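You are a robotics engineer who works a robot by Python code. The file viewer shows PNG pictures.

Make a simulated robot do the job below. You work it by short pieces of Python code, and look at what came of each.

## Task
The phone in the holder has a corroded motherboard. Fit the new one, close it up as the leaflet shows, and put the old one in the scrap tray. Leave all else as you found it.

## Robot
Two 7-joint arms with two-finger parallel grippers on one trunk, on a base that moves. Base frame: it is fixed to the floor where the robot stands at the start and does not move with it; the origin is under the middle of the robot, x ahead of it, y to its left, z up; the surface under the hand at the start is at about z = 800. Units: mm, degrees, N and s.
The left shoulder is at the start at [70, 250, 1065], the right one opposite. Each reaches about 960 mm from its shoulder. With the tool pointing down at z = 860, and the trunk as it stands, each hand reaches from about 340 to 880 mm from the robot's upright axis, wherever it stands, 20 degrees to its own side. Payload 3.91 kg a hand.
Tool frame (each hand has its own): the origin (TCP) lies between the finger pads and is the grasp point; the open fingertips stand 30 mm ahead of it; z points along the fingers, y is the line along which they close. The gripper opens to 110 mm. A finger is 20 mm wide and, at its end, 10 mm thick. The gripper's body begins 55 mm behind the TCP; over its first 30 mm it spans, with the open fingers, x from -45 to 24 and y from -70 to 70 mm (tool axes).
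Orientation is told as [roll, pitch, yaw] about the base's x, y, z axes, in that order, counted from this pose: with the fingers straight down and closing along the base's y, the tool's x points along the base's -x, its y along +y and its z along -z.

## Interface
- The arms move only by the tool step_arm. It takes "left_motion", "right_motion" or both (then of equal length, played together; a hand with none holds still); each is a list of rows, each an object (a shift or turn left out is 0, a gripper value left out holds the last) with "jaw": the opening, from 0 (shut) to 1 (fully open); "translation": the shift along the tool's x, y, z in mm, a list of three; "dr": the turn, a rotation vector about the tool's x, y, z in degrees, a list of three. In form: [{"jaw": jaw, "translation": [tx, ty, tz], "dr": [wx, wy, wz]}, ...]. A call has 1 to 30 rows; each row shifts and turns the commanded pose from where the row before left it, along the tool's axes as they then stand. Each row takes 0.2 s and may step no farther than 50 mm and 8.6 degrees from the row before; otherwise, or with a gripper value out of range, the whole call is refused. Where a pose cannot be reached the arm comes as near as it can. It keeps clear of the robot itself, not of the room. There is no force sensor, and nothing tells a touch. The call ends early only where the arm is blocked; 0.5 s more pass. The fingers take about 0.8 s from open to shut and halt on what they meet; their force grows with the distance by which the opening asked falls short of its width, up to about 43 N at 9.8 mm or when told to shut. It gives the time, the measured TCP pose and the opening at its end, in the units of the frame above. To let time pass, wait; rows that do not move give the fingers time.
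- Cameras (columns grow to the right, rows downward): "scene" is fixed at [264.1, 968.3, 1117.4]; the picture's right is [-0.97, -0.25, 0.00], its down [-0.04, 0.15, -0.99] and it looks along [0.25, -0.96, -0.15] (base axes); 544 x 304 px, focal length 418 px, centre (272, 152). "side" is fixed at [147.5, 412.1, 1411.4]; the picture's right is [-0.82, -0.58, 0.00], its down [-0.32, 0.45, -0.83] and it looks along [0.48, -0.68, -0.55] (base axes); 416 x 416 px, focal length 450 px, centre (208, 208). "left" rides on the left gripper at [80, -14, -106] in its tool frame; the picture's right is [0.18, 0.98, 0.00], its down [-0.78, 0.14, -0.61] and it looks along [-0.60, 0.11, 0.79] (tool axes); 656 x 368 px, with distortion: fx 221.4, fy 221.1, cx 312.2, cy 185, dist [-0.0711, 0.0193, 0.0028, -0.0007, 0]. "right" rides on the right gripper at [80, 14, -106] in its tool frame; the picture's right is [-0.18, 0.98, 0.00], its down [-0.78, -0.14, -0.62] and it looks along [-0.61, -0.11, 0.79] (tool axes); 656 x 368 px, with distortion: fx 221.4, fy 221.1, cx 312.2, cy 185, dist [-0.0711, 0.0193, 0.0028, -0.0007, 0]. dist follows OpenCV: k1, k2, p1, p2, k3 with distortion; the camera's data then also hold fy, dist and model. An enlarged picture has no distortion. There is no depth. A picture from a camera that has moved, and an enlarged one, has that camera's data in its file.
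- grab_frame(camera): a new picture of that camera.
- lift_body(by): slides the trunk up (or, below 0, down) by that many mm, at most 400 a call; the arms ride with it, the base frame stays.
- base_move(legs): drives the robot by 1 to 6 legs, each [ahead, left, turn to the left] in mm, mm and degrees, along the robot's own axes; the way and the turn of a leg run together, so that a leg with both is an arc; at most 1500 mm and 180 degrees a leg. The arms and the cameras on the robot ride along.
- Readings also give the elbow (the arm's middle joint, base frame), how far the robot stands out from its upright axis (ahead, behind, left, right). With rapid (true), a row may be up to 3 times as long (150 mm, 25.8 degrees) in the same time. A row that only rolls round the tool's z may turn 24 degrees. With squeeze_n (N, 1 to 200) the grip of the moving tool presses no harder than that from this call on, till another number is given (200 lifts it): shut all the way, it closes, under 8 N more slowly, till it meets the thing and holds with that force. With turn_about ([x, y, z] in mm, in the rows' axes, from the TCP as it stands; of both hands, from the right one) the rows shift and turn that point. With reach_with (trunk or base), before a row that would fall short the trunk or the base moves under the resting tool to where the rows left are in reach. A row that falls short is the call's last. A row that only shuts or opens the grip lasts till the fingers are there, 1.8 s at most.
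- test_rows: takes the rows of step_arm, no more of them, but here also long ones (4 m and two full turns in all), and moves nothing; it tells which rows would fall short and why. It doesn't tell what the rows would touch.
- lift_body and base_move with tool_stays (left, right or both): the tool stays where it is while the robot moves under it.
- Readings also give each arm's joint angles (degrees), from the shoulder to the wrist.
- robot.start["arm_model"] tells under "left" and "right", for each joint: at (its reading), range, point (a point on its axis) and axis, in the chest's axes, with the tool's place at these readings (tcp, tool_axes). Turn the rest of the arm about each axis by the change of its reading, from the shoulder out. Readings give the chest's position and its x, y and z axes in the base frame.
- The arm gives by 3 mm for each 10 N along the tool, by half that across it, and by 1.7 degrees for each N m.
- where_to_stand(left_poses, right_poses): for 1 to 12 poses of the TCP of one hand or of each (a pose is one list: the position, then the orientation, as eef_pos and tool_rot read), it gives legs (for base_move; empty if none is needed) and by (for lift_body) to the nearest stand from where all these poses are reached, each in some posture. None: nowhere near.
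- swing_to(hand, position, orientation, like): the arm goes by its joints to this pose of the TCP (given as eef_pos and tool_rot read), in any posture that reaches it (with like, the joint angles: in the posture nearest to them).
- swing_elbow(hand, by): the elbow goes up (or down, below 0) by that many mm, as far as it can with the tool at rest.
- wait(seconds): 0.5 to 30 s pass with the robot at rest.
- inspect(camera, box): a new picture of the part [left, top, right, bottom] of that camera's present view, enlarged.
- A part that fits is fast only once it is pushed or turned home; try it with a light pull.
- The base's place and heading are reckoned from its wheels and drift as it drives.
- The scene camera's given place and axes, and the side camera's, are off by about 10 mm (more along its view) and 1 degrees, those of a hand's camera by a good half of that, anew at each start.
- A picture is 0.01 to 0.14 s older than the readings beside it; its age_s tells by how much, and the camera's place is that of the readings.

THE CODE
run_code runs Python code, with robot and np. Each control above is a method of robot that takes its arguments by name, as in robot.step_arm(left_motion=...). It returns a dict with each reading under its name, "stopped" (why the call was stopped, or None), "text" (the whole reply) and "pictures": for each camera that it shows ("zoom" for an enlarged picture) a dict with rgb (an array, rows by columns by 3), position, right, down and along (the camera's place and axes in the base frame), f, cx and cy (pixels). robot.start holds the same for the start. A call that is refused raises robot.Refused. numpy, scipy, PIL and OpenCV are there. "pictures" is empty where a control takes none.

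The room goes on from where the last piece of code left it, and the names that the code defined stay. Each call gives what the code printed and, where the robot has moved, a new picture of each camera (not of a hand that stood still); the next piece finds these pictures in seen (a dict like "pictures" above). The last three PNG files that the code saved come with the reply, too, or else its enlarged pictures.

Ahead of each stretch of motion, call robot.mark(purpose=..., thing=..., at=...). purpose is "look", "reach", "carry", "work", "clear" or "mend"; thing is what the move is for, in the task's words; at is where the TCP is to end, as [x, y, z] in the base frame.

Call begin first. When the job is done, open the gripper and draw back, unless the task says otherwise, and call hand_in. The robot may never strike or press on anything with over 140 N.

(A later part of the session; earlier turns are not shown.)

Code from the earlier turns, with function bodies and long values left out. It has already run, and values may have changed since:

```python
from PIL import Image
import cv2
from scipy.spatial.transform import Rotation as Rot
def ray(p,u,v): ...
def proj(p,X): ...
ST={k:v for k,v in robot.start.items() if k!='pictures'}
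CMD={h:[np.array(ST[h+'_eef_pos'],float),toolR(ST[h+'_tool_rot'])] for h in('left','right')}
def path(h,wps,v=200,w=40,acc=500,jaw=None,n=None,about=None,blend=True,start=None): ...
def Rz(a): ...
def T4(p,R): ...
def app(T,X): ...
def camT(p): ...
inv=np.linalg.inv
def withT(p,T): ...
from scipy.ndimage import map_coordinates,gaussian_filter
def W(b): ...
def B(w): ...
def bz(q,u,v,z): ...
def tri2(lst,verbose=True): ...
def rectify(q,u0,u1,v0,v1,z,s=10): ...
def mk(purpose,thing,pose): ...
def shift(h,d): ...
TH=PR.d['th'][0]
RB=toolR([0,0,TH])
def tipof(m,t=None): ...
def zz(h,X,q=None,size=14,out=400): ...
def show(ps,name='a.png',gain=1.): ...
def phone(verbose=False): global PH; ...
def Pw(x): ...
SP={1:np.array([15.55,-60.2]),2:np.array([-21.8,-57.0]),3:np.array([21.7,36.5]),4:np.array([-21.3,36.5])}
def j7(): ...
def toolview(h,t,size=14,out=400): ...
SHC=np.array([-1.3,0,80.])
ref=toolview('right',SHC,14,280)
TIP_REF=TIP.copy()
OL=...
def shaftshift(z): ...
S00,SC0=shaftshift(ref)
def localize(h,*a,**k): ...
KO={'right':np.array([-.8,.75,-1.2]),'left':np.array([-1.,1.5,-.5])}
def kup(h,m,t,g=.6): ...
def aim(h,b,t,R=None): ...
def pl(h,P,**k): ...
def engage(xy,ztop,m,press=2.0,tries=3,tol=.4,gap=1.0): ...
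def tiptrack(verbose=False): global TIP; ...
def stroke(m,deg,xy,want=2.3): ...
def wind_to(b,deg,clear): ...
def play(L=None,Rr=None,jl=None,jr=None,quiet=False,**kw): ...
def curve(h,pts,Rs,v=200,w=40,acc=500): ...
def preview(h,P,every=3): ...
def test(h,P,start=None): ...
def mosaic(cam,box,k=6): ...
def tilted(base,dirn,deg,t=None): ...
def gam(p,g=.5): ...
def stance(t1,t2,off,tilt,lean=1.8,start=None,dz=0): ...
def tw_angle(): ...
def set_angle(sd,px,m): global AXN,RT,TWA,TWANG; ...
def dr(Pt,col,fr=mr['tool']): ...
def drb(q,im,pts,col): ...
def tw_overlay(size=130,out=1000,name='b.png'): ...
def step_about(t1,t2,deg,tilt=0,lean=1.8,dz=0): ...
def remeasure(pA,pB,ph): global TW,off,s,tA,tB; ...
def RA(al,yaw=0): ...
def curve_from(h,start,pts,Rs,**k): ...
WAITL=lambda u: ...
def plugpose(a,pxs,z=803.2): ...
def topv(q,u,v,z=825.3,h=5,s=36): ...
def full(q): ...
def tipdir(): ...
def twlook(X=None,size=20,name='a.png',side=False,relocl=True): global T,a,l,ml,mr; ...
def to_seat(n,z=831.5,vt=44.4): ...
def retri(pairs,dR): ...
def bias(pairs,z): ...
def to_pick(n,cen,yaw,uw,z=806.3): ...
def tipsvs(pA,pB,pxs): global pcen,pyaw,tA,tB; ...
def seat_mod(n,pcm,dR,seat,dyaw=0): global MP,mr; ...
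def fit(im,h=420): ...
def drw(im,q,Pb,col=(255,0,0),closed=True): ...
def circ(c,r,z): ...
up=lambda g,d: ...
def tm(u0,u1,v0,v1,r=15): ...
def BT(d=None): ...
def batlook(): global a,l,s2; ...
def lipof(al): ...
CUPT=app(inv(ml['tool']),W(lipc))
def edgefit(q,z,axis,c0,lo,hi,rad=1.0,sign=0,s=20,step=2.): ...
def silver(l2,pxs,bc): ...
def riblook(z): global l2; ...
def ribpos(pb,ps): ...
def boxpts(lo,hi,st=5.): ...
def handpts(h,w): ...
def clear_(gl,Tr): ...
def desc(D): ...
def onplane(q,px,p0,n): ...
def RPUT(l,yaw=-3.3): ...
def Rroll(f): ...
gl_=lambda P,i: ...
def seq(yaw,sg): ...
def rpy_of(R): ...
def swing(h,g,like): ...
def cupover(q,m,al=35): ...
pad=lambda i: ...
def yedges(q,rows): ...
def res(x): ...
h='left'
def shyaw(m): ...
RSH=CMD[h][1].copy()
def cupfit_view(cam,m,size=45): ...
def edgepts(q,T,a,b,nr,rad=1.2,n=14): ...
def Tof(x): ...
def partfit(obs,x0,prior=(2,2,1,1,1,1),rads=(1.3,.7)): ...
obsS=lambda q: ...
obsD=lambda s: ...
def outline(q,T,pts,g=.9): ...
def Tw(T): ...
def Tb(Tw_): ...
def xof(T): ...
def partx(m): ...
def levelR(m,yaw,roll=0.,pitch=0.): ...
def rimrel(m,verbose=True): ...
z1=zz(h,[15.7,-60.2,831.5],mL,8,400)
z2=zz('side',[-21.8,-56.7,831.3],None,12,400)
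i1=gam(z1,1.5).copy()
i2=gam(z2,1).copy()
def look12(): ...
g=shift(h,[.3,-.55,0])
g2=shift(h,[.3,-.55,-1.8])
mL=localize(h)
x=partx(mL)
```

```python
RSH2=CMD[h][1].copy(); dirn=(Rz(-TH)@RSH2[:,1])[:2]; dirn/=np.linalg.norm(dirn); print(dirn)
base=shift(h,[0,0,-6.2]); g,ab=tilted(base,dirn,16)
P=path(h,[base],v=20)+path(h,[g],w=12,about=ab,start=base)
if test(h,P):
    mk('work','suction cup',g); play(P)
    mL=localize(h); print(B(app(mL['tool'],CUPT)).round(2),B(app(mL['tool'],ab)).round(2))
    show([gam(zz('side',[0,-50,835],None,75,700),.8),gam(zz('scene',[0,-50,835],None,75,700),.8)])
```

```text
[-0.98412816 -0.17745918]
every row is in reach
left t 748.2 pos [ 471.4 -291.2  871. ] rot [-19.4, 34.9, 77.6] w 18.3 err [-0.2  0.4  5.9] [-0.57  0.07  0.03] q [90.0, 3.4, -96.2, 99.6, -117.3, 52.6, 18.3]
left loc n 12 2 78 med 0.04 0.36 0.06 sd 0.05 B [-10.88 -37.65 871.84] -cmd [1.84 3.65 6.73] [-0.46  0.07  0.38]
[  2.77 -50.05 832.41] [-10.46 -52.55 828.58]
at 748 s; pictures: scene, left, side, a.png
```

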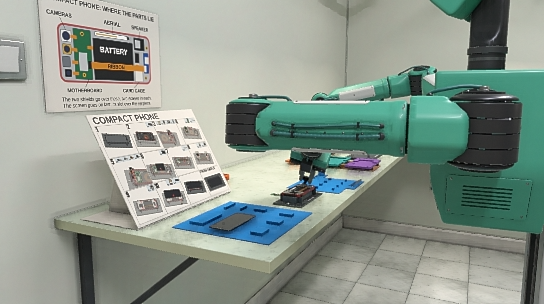

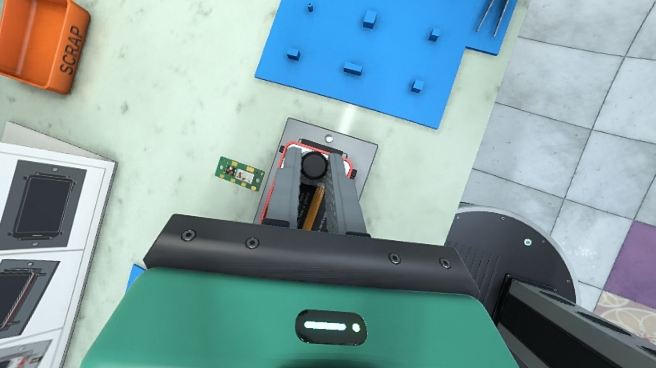

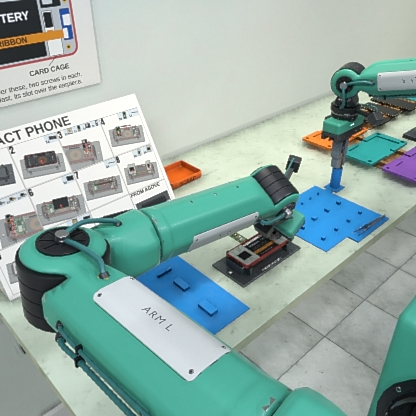

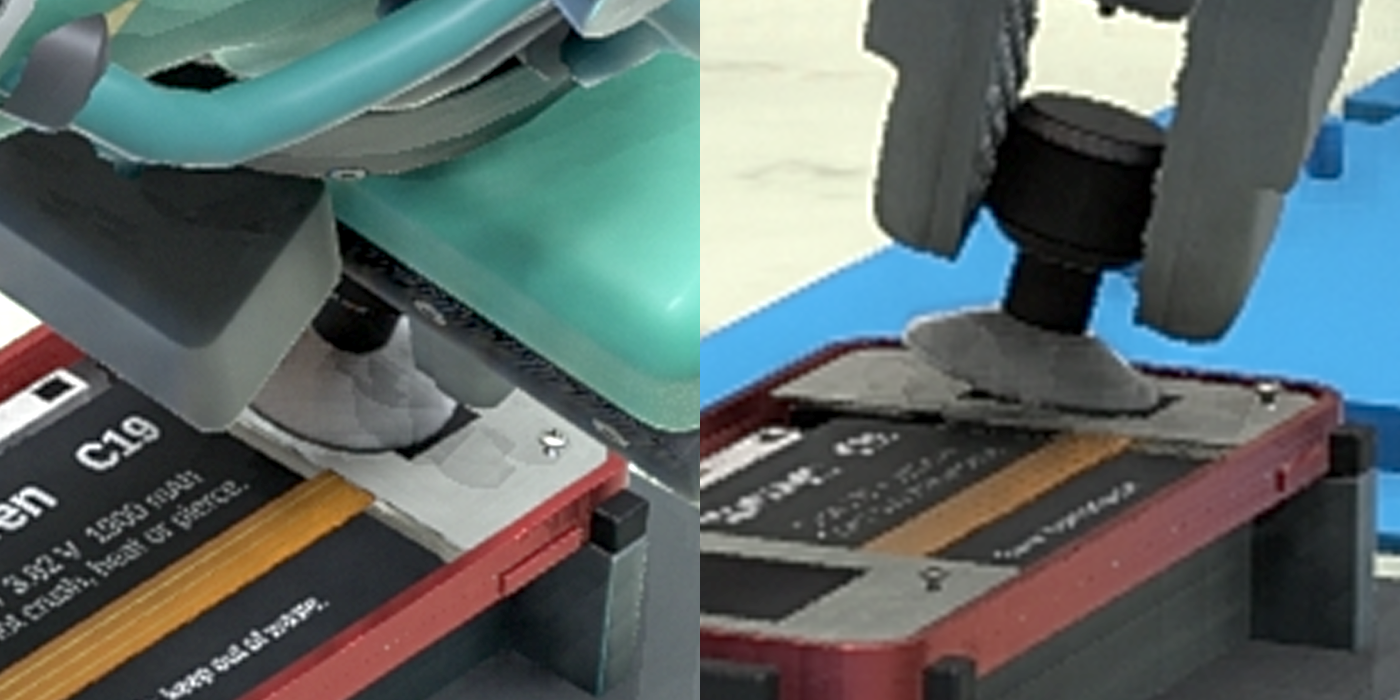

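```python
g=shift(h,[0,0,24]); mk('clear','small shield',g); play(path(h,[g],v=25,acc=50))
mL=localize(h); print(B(app(mL['tool'],CUPT)).round(2)); phone(True)
show([gam(zz('side',[0,-50,835],None,75,700),.8),gam(zz('scene',[0,-50,835],None,75,700),.8)])
qs=zz('side',[45,304,811],None,160,900); Image.fromarray(gam(qs,.7)).save('b.png')
```

```text
left t 749.9 pos [ 472.3 -291.7  888.5] rot [-19.0, 34.2, 77.8] w 18.3 err [ 0.7 -0.1 -0.6] [0.18 0.24 0.01] q [91.5, 3.3, -94.8, 99.8, -114.8, 54.2, 17.4]
left loc n 11 1 77 med 0.12 0.29 0.06 sd 0.07 B [-11.12 -38.08 889.18] -cmd [1.56 3.2  0.08] [0.15 0.23 0.41]
[  2.42 -50.04 849.58]
 phone [-0.12 -0.5  -0.06] [('of', 28, np.float64(-0.01)), ('or', 10, np.float64(0.13)), ('in', 30, np.float64(-0.0)), ('il', 30, np.float64(-0.01))]
at 750 s; pictures: scene, left, side, a.png, b.png
```

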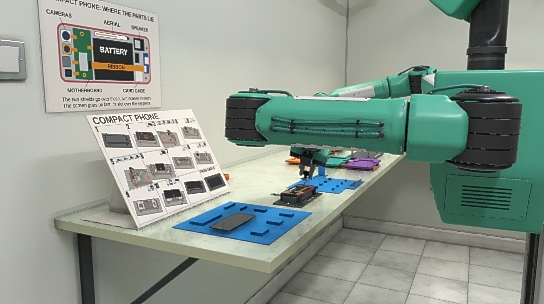

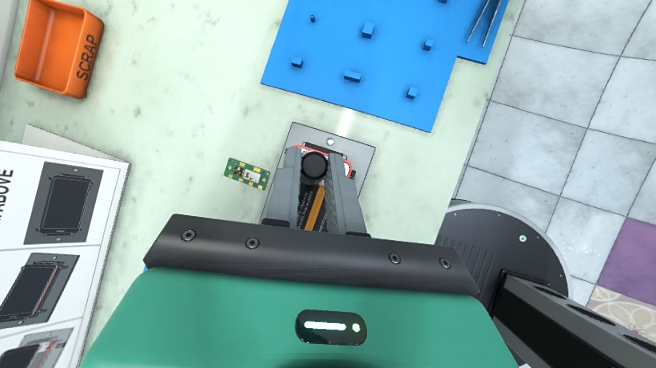

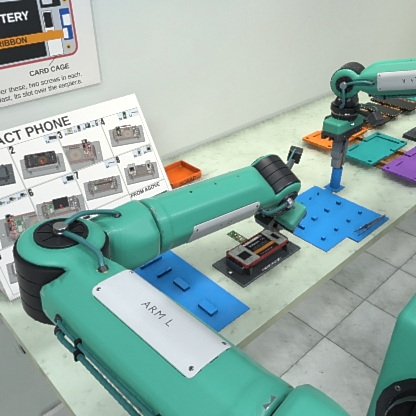

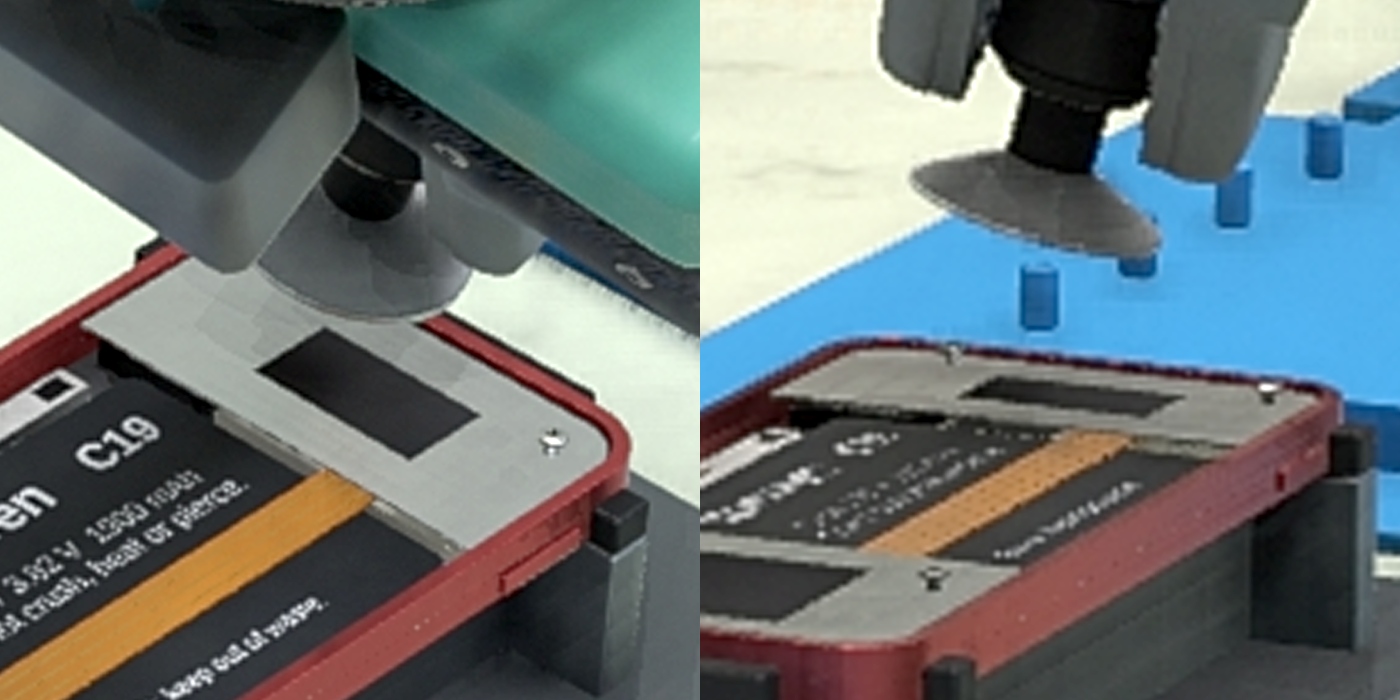

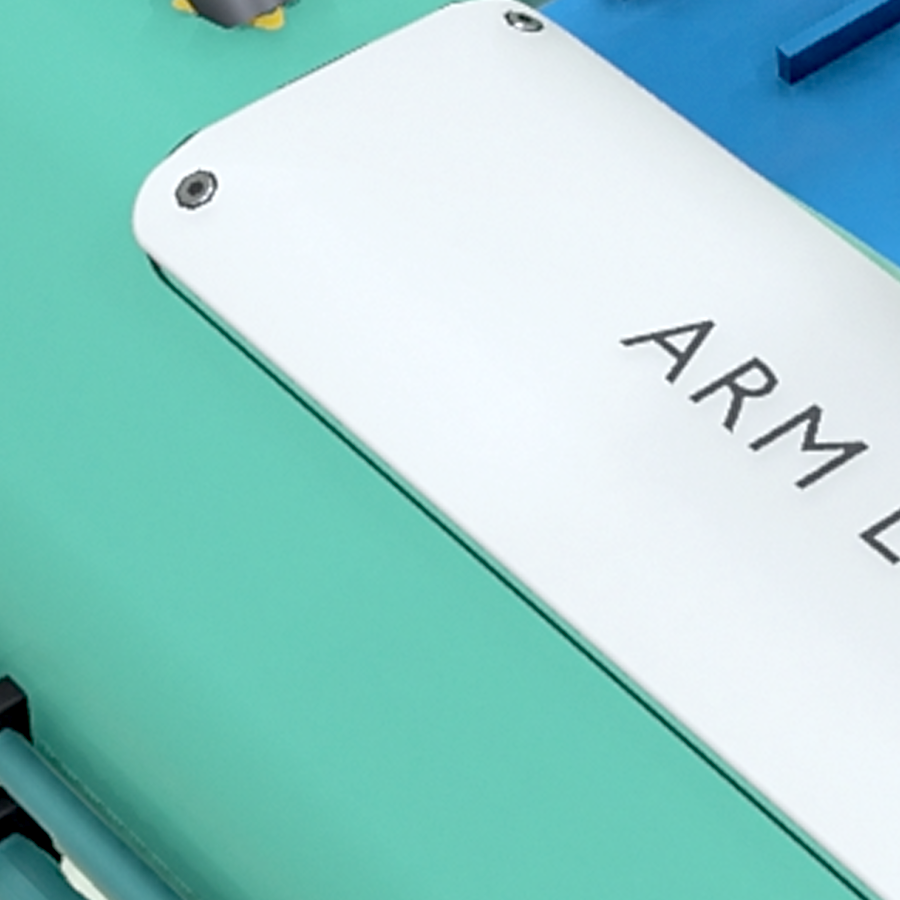

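```python
qa=zz('left',[330,-90,815],mL,200,800); qb=zz('side',[330,-90,815],None,200,800); show([qa,qb]); TRAYV=(qa,qb)
qc=zz('left',[75,-20,800],mL,70,700); Image.fromarray(qc['rgb']).save('b.png'); OBV=qc
```

```text
at 750 s; pictures: a.png, b.png
```

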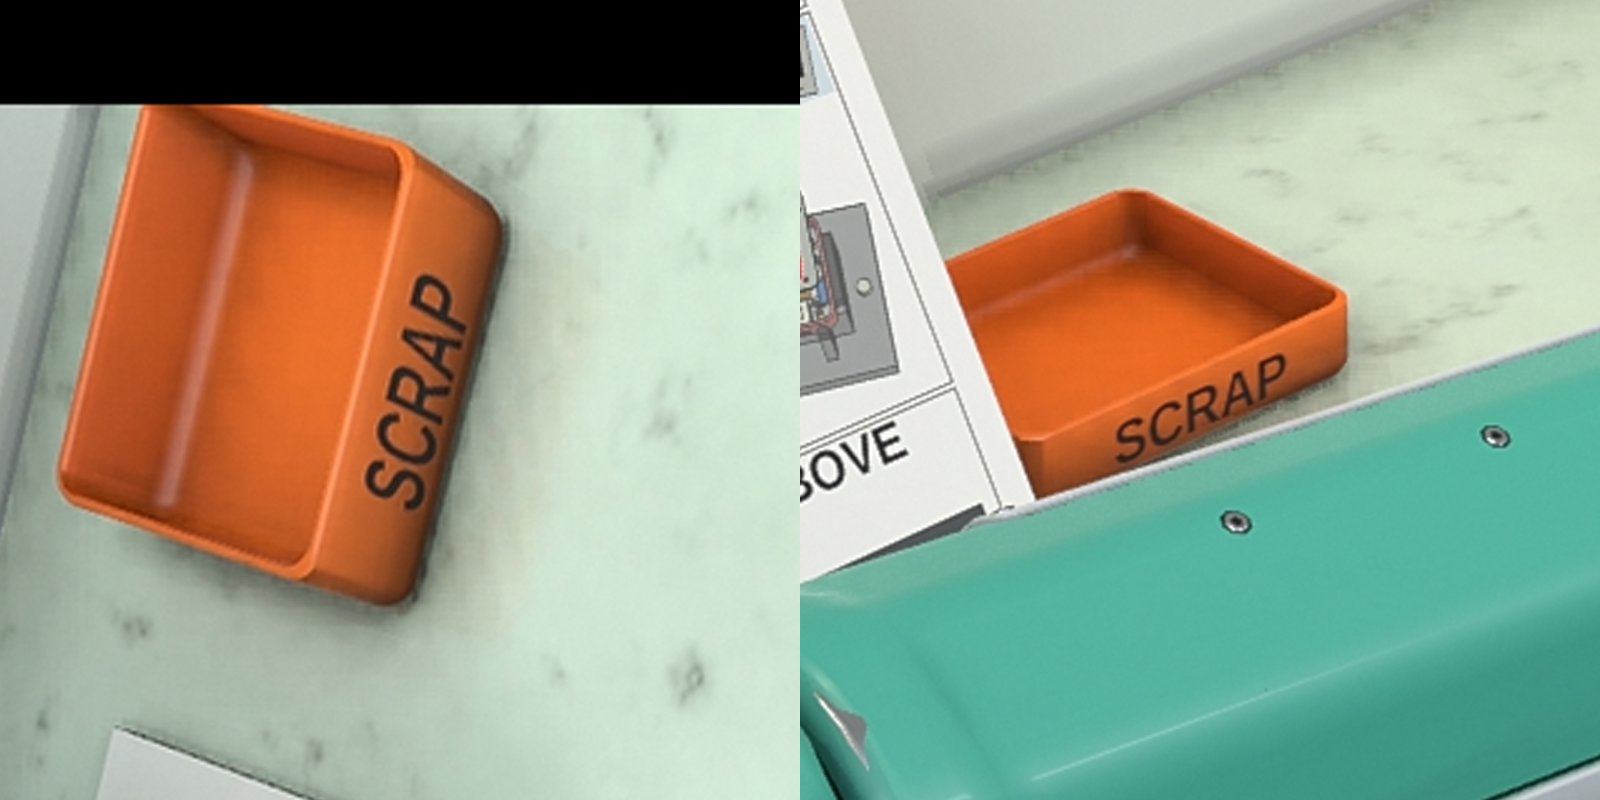

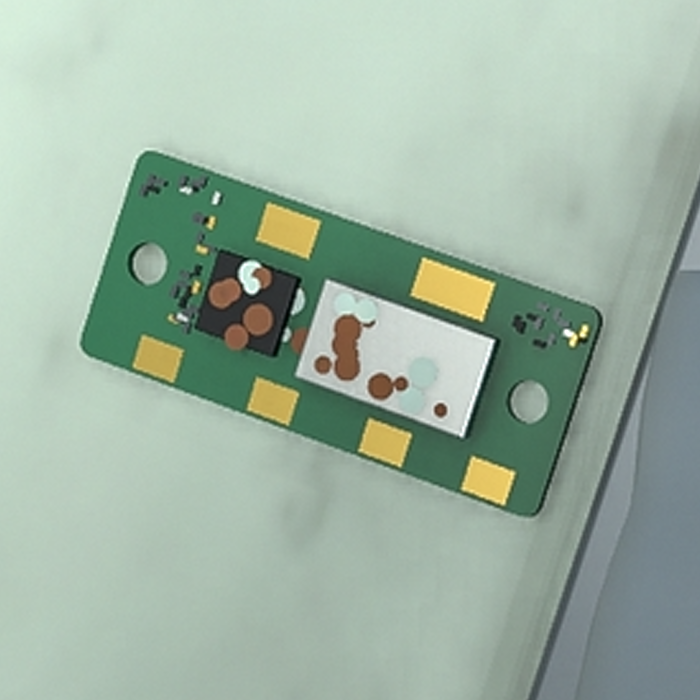

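```python
X=tri2([(qa,410,145),(qb,545,290)]); X=tri2([(qa,306,578),(qb,228,441)]); zt=B(X)[2]
print([bz(qa,*p,zt).round(1) for p in((410,145),(306,578),(60,497))],[bz(qb,*p,zt).round(1) for p in((545,290),(228,441),(328,188))], bz(qa,505,215,798.6).round(1))
print([bz(qc,*p,802.0).round(2) for p in((328,279),(497,341),(463,436),(294,375))],[bz(qc,*p,799.6).round(2) for p in((143,148),(604,310),(536,518),(78,355))])
# left: back to over the screen
KO['left']=np.array([1.2,3.,.6]); RSC=RSH.copy()
g=aim('left',[44.74,304.28,832],CUPT,RSC)
PL=curve('left',[aim('left',[5,0,864],CUPT,RSC)[0],aim('left',[40,280,864],CUPT,RSC)[0],g[0]],[(.6,RSC),(1,RSC)],v=170,acc=300,w=25)
preview('left',PL,3); print(len(PL))
```

```text
B [ 340.89 -148.97  819.22] miss [0.81, 0.81]
B [336.53 -40.43 819.88] miss [0.17, 0.17]
[array([ 338.2, -148.2,  819.8]), array([336.2, -40.4, 819.9]), array([421.5, -39.2, 819.9])] [array([ 341.4, -149.3,  819.8]), array([336.8, -40.6, 819.9]), array([ 423.9, -145.5,  819.8])] [ 339.8 -147.2  798.5]
[array([ 78.56, -26.16, 801.99]), array([ 59.82, -26.04, 801.99]), array([ 60.11, -16.08, 802.  ]), array([ 78.88, -15.98, 802.  ])] [array([103.07, -32.11, 799.59]), array([ 51.28, -32.26, 799.59]), array([ 51.23, -10.57, 799.6 ]), array([103.05,  -9.91, 799.6 ])]
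every row is in reach
[  91.    4.  -95.  100. -114.   54.   17.] 0.0 [-11. -36. 891.] [[-77.0, 435.0, 1071.0], [-71.0, 66.0, 1039.0]]
[  91.   15.  -92.  104. -103.   53.    7.] 0.0 [  5.  41. 905.] [[-91.0, 512.0, 1072.0], [-41.0, 145.0, 1057.0]]
[ 89.  29. -90. 107. -90.  55.  -6.] 0.0 [ 18. 142. 905.] [[-127.0, 599.0, 1060.0], [-10.0, 248.0, 1060.0]]
[ 87.  41. -87. 107. -81.  58. -19.] 0.0 [ 30. 242. 905.] [[-177.0, 669.0, 1051.0], [10.0, 349.0, 1060.0]]
[ 84.  48. -87. 106. -77.  59. -30.] 0.0 [ 40. 311. 877.] [[-215.0, 705.0, 1036.0], [20.0, 418.0, 1033.0]]
14
at 750 s; pictures: scene, side
```

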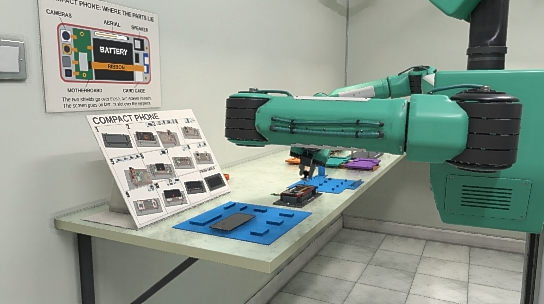

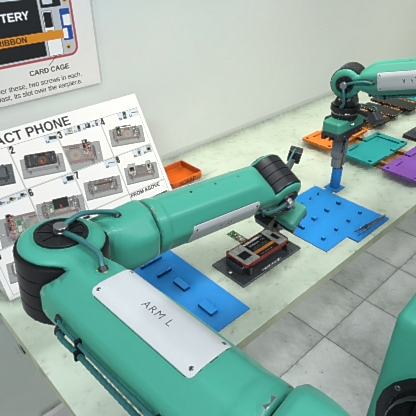

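```python
TIP=np.array([0,0,92.9]); h='right'; print(KO[h])
RV=Rz(22+11.43)@RB; KO[h]=np.array([0.,0.,1.5])
p0,R0=CMD[h]; g1=(p0-R0[:,2]*68,R0)
P1=path(h,[g1],v=90,acc=250)
keep=CMD[h]; CMD[h]=list(g1); xy=Pw([*SP[1],830])[:2]
g=aim(h,[*xy,838],TIP,RV)
P2=curve(h,[W([50,-340,975]),W([*xy+[0,-10],968]),g[0]],[(.8,RV),(1,RV)],v=200,w=30,acc=350); CMD[h]=keep
PR_=P1+P2; print(len(P1),len(P2)); preview(h,PR_,2)
for k in range(0,len(PR_),2):
    gl=PL[min(k,len(PL)-1)]; print(k,B(PR_[k][0]+PR_[k][1]@TIP).round(0),clear_(gl,T4(*PR_[k]))[0])
```

```text
[0.53907438 0.65972433 1.51236   ]
6 12
every row is in reach
[ -48.  113.   37.   89.  -73.   79. -164.] 0.0 [  56. -365.  897.] [[-290.0, -451.0, 1163.0], [63.0, -367.0, 1087.0]]
[ -45.  113.   38.   88.  -72.   82. -164.] 0.0 [  57. -366.  927.] [[-293.0, -450.0, 1170.0], [64.0, -367.0, 1117.0]]
[ -43.  114.   39.   87.  -71.   86. -164.] 0.0 [  58. -366.  956.] [[-295.0, -448.0, 1179.0], [65.0, -367.0, 1146.0]]
[ -42.  114.   39.   88.  -71.   86. -164.] 0.0 [  57. -361.  964.] [[-296.0, -448.0, 1181.0], [63.0, -362.0, 1153.0]]
[ -41.  115.   40.   94.  -71.   86. -164.] 0.0 [  47. -315.  974.] [[-295.0, -444.0, 1190.0], [52.0, -316.0, 1164.0]]
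[ -42.  119.   42.  102.  -69.   83. -163.] 0.0 [  37. -241.  972.] [[-276.0, -429.0, 1206.0], [41.0, -241.0, 1162.0]]
[ -45.  125.   46.  107.  -68.   79. -162.] 0.0 [  28. -166.  970.] [[-248.0, -404.0, 1224.0], [29.0, -166.0, 1160.0]]
[ -47.  132.   49.  110.  -66.   75. -161.] 0.0 [ 18. -92. 968.] [[-214.0, -368.0, 1243.0], [18.0, -92.0, 1158.0]]
[ -51.  136.   49.  111.  -68.   71. -156.] 0.0 [ 15. -62. 935.] [[-191.0, -348.0, 1240.0], [15.0, -62.0, 1125.0]]
0 [  53. -365.  804.] (231, 'cam', 'body')
2 [  54. -365.  834.] (272, 'cam', 'body')
4 [  55. -365.  864.] (336, 'cam', 'body')
6 [  54. -360.  871.] (398, 'cam', 'body')
8 [  44. -314.  881.] (418, 'cam', 'body')
10 [  36. -240.  880.] (401, 'cam', 'body')
12 [  27. -166.  878.] (358, 'cam', 'body')
14 [ 18. -92. 876.] (286, 'cam', 'body')
16 [ 15. -62. 842.] (255, 'cam', 'body')
at 750 s; pictures: scene, side
```

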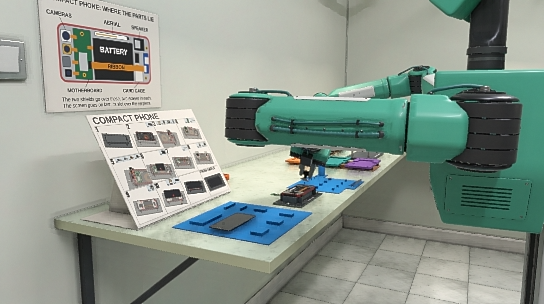

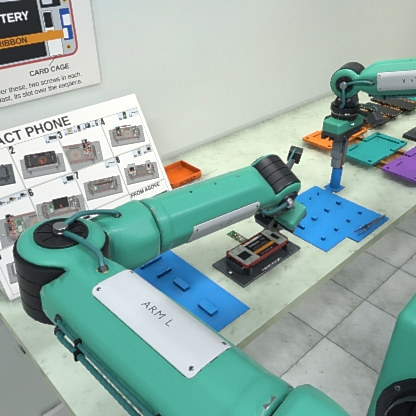

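```python
RV=Rz(27+11.43)@RB
keep=CMD[h]; CMD[h]=list(g1); g=aim(h,[*xy,838],TIP,RV)
P2=curve(h,[W([50,-340,975]),W([*xy+[0,-10],968]),g[0]],[(.8,RV),(1,RV)],v=200,w=30,acc=350); CMD[h]=keep
mk('carry','screwdriver',g); play(PL,P1+P2)
phone(True); m=localize('right'); print(tipof(m))
a=toolview('right',TIP,14,500); b_=zz('side',tipof(m),None,14,500); c_=zz('scene',tipof(m),None,20,500)
show([gam(a,.8),gam(b_,.8),gam(c_,.8)],'a.png')
im=gam(ref,.8).copy()
for p in OL: cv2.circle(im,(int(p[0]),int(p[1])),1,(255,0,0),-1)
show([im,gam(toolview('right',SHC,14,280),.8),gam(toolview('right',SHC+[1.3,0,1.5],14,280),.8)],'b.png')
```

```text
left t 754.5 pos [594.9  46.5 874. ] rot [-0.3, 34.8, 89.3] w 18.3 err [ 0.2 -0.2  1.5] [ 0.15 -0.16  0.24] q [84.3, 48.8, -87.4, 106.2, -77.8, 58.1, -30.1]
right t 754.5 pos [ 493.5 -316.1  929.5] rot [-0.3, 0.2, 26.4] w 12.3 err [-1.8  0.1  0.1] [-0.35  0.03 -0.58] q [-51.3, 135.7, 49.3, 112.5, -69.0, 70.5, -159.6]
 phone [-0.18 -0.49 -0.03] [('of', 28, np.float64(-0.01)), ('or', 12, np.float64(0.12)), ('in', 30, np.float64(0.07)), ('il', 30, np.float64(-0.0))]
right loc n 11 4 125 med 0.03 0.13 0.07 sd 0.05 B [ 14.75 -58.48 929.32] -cmd [-0.68  2.29 -0.05] [-0.4   0.01 -0.21]
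[ 14.71722392 -59.10530953 836.41828809]
at 755 s; pictures: scene, right, left, side, a.png, b.png
```

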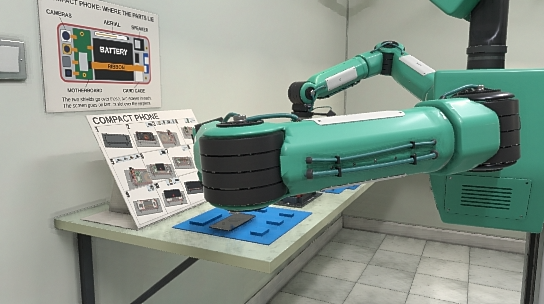

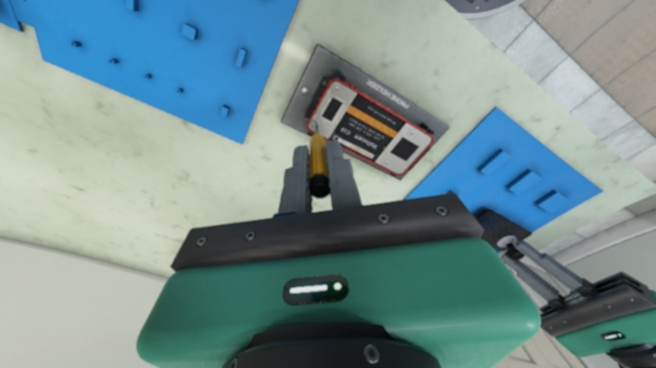

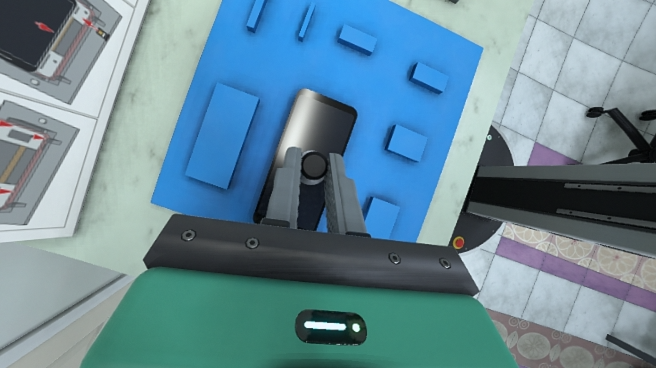

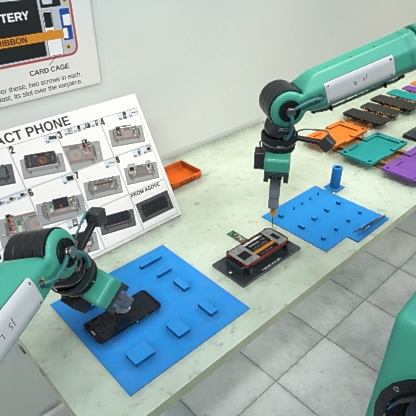

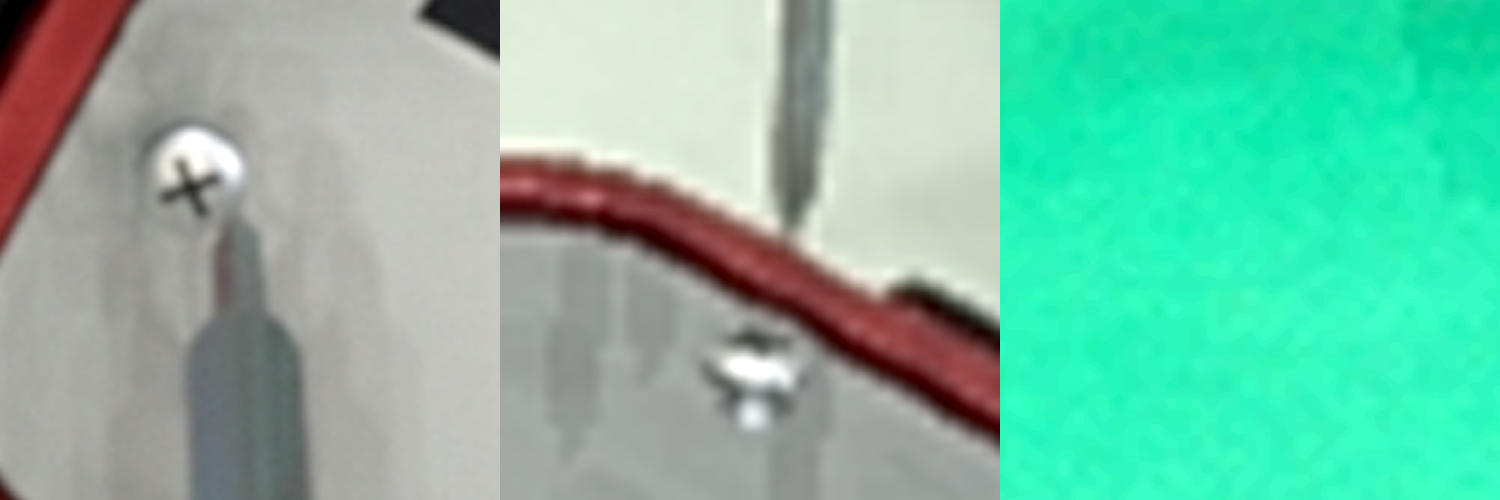

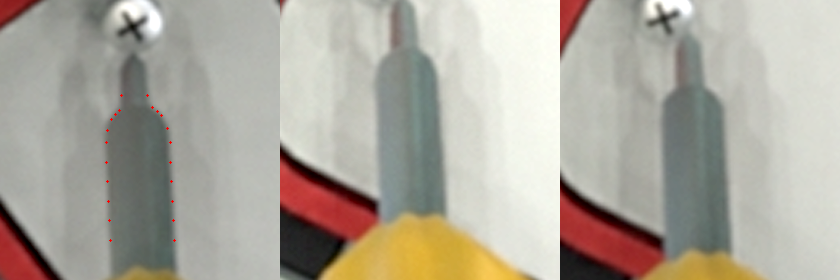

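```python
print(proj(ref,TIP_REF))
z=toolview('right',SHC+[2.3,0,1.5],14,280); d,sc=shaftshift(z); print(d,sc/SC0)
# the tip's pixel in z, as in the reference
uv=proj(ref,TIP_REF)+(d-S00); print(uv)
zw=withT(z,m['tool']@camT(z))
X=tri2([(zw,*uv),(b_,289.5,249)]); print(app(inv(m['tool']),X))
X=tri2([(zw,*uv),(b_,290.5,240)]); print(app(inv(m['tool']),X))
o,r=ray(z,*uv); print(o+r*(92.9-o[2])/r[2])
im=gam(z,.8).copy()
for p in OL+d: cv2.circle(im,(int(p[0]),int(p[1])),1,(255,0,0),-1)
cv2.circle(im,(int(uv[0]),int(uv[1])),2,(0,255,0),-1)
Image.fromarray(im).resize((840,840),Image.LANCZOS).save('a.png')
Image.fromarray(mosaic('side',[0,120,180,300],3)['rgb']).save('b.png')
```

```text
[133.24117248  53.73734744]
[-3.  -2.5] 0.98847455
[130.74117248  52.23734744]
B [ 14.03 -59.96 836.41] miss [0.03, 0.03]
[ 1.06762426 -0.24476685 92.91300981]
B [ 13.99 -59.99 836.69] miss [0.03, 0.03]
[ 1.1223163  -0.24666727 92.63306266]
[ 1.04557808 -0.25178653 92.9       ]
at 755 s; pictures: a.png, b.png
```

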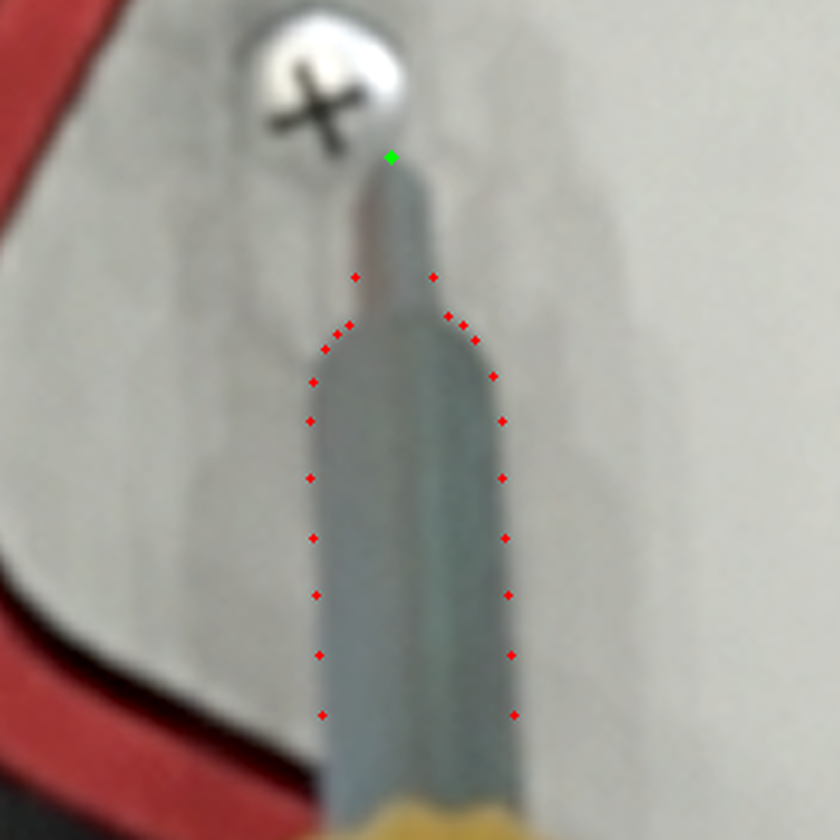

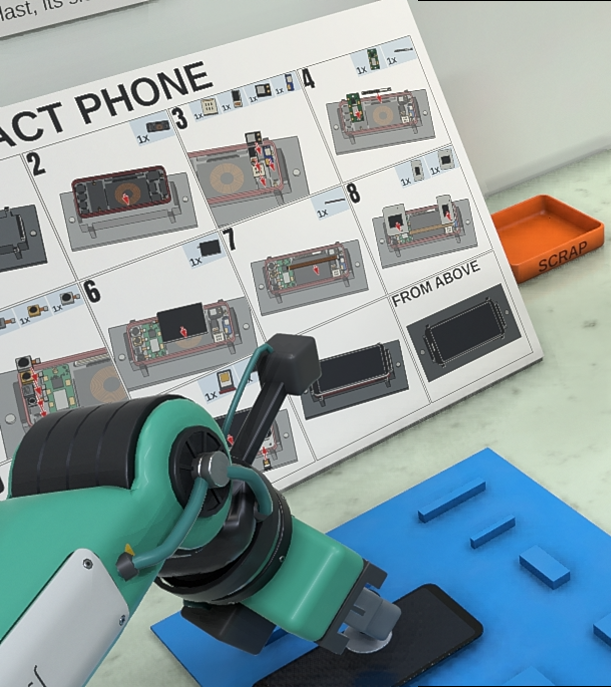

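```python
ref=z; SHC=SHC+np.array([2.3,0,1.5]); S00=d.copy(); TIP_REF=np.array([1.05,-.25,92.9]); TIP=TIP_REF.copy(); BIAS=np.zeros(3); tiptrack(True)
mm=mosaic('left',[0,0,160,250],4); Image.fromarray(np.rot90(mm['rgb'],-1).copy()).save('a.png')
mm=mosaic('side',[0,215,130,300],6); Image.fromarray(mm['rgb']).save('b.png')
```

```text
tip [ 1.05 -0.25 92.9 ] score 1.02
at 755 s; pictures: a.png, b.png
```

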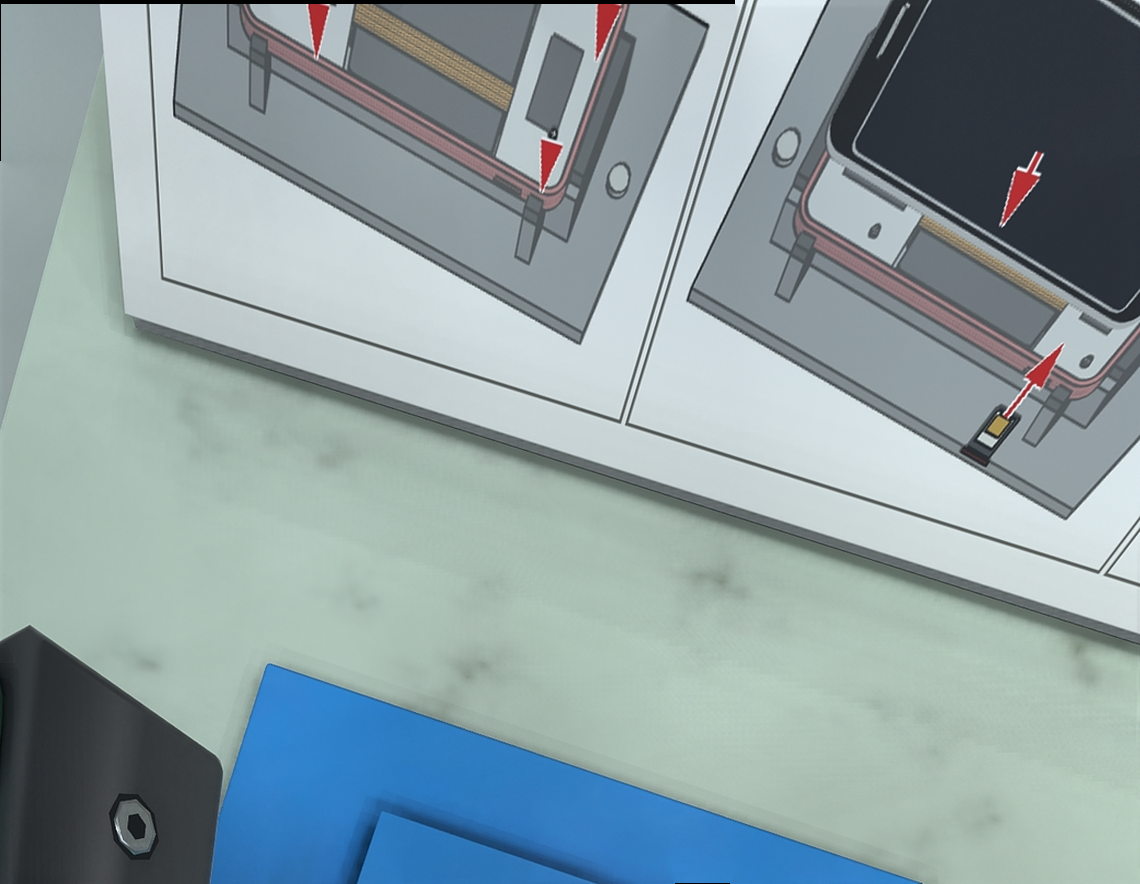

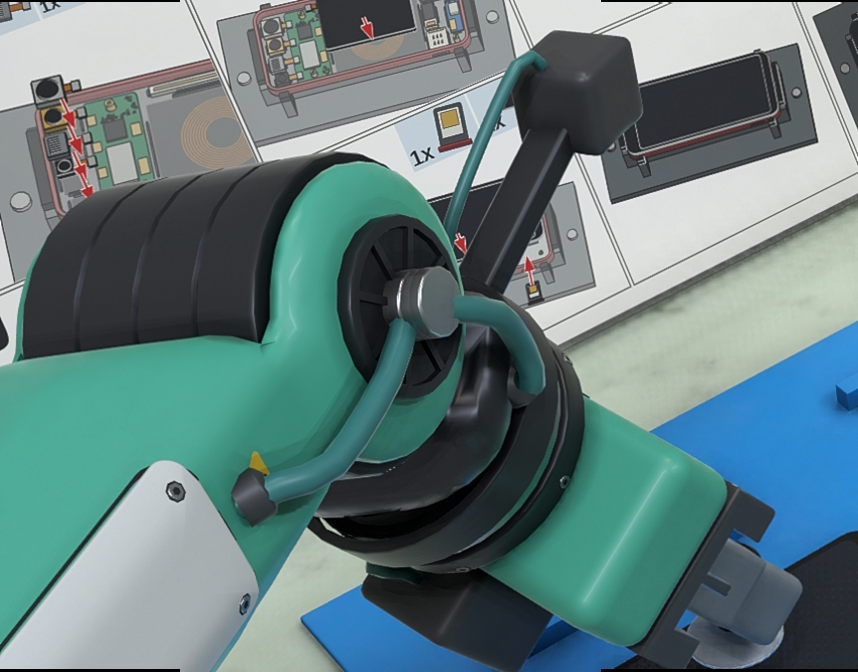

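```python
def crossview(i,m,zt,n=240):
    c=Pw([*SP[i],zt]); q=zz('right',c,m,7,400); return rectify(q,c[0]-2,c[0]+2,c[1]-2,c[1]+2,zt-.15,n/4)
def crossang(im):
    g=cv2.GaussianBlur(im.astype(np.float32).mean(2),(0,0),1.5); n=len(g); d=np.clip(cv2.morphologyEx(g,cv2.MORPH_BLACKHAT,cv2.getStructuringElement(cv2.MORPH_ELLIPSE,(31,31)))/ (cv2.GaussianBlur(g,(0,0),12)+20),0,None); best=(-1,)
    rs=np.linspace(.15,.7,8)*n/4
    for cx in np.arange(-21,22,3):
        for cy in np.arange(-21,22,3):
            an=np.radians(np.arange(0,90,2))[:,None,None]+np.radians([0,90,180,270])[None,:,None]
            v=map_coordinates(d,[n/2+cy-rs*np.cos(an),n/2+cx-rs*np.sin(an)],order=1).mean((1,2)); k=v.argmax()
            if v[k]>best[0]: best=(float(v[k]),2*int(k),-cy*4/n,-cx*4/n)
    return best
def headview(i,zt,size=8,out=240):
    c=Pw([*SP[i],830.6]); q=zz('side',c,None,size,out); im=gam(q,1).copy(); drw(im,q,circ(c[:2],1.45,zt-.75)); return im
cv=crossview(1,m,832.2); print(crossang(cv)); 
xy=Pw([*SP[1],830])[:2]; print(xy); hv=headview(1,832.2)
kup('right',m,TIP,1.); mk('work','screw 1',aim('right',[*xy,831.2],TIP))
Rv=Rot.from_rotvec(Rz(TH)@np.radians([.3,0,0])).as_matrix()@CMD['right'][1]
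pl('right',[aim('right',[*xy,833.4],TIP,Rv)]); m=localize('right'); print(tipof(m))
cv2_=crossview(1,m,832.2); print(crossang(cv2_)); show([cv,hv,cv2_,headview(1,832.2)])
```

```text
(0.306947261095047, 50, np.float64(0.1), np.float64(0.15))
[ 15.33578386 -60.69597622]
right loc n 11 4 122 med 0.04 0.11 0.07 sd 0.05 B [ 16.92 -60.81 927.34] -cmd [0.21 1.24 0.98] [-0.65  0.05 -0.24]
[ 16.20432804 -62.22350277 834.45162389]
(0.30310046672821045, 50, np.float64(0.05), np.float64(0.1))
at 755 s; pictures: scene, side, a.png
```

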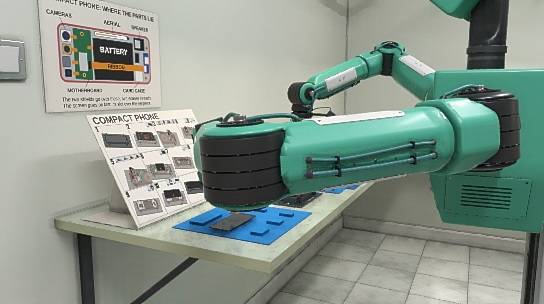

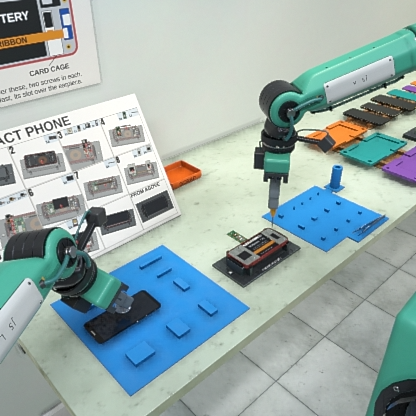

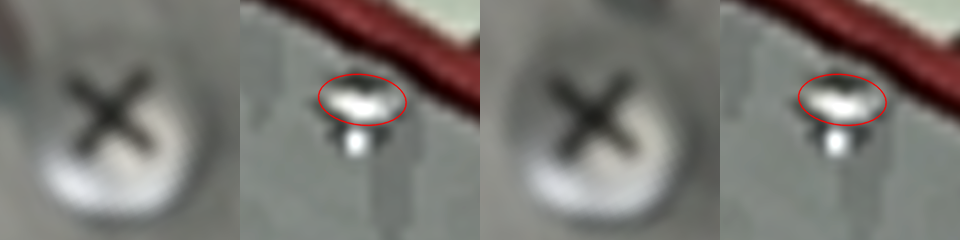

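```python
OFS={1:np.array([.07,.1]),2:np.zeros(2),3:np.zeros(2),4:np.zeros(2)}
def sxy(i): return Pw([*SP[i],830])[:2]+OFS[i]
m,ok=engage(sxy(1),832.2,m); print(ok,tipof(m),j7())
show([gam(toolview('right',TIP,6,240),.8),headview(1,832.2)])
```

```text
engage n 1 from [ 0.01 -0.01 -0.24] -> [-0.   -0.02 -1.37]
True [ 15.40469429 -60.62074063 830.82837216] -159.7
at 756 s; pictures: scene, right, side, a.png
```

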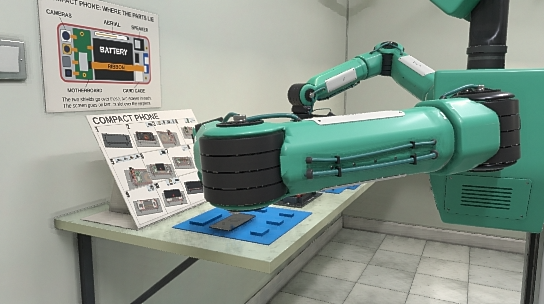

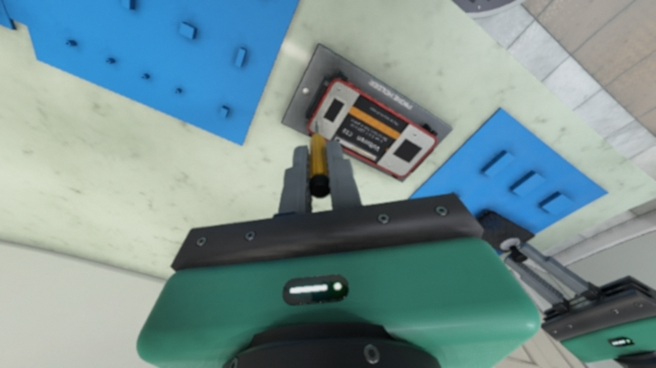

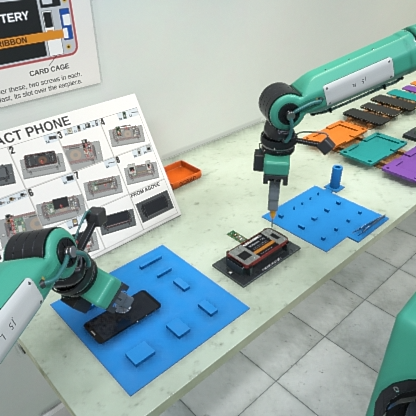

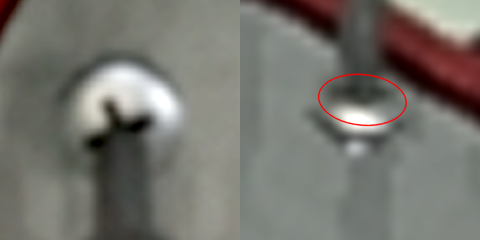

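```python
z0=tipof(m)[2]; dg=min(336,166+9-j7())
m=stroke(m,-dg,sxy(1)); phone(True); tiptrack(True); print(dg,(tipof(m)-np.r_[sxy(1),z0]).round(2),tipof(m)[2],j7(),ST['right_joint angles'])
show([gam(toolview('right',TIP,6,240),.8),headview(1,832.2)])
```

```text
phone [ 0.18 -0.4   0.12] [('of', 28, np.float64(-0.01)), ('or', 19, np.float64(0.11)), ('in', 30, np.float64(0.09)), ('il', 30, np.float64(-0.01))]
  tip [ 0.98 -0.24 92.9 ] score 0.9 
334.7 [-0.1  -0.04 -0.13] 830.7023782019036 169.8 [-43.1, 142.8, 35.8, 112.5, -61.0, 60.0, 169.8]
at 759 s; pictures: scene, right, side, a.png
```

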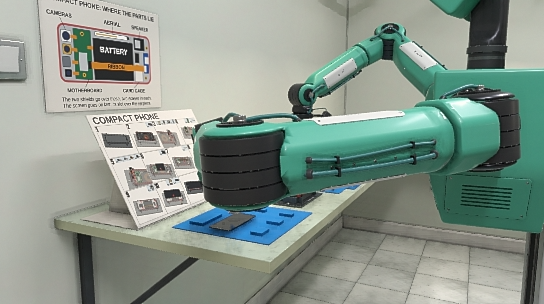

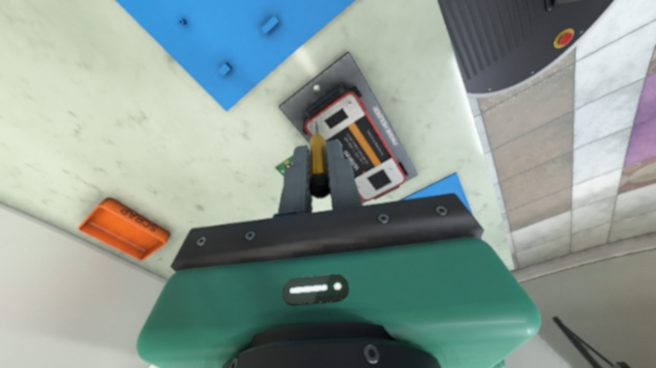

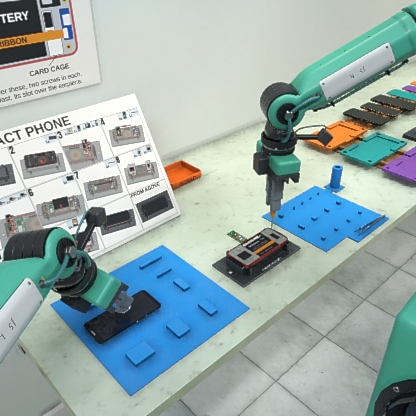

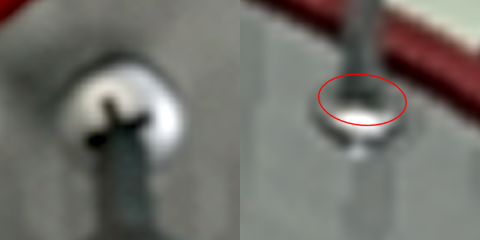

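```python
zt=831.85
m=wind_to([*sxy(1),zt+1.6],min(338,j7()+163+6),zt+2.6); phone(); tiptrack(True); print(j7(),tipof(m)-np.r_[sxy(1),zt])
cv=crossview(1,m,zt); print(crossang(cv)); show([cv,headview(1,zt),headview(1,832.2)])
```

```text
tip [ 1.   -0.22 92.9 ] score 0.91 
-161.6 [-0.14934837 -0.95202974  2.129991  ]
(0.2875532805919647, 76, np.float64(0.05), np.float64(0.15))
at 763 s; pictures: scene, right, side, a.png
```

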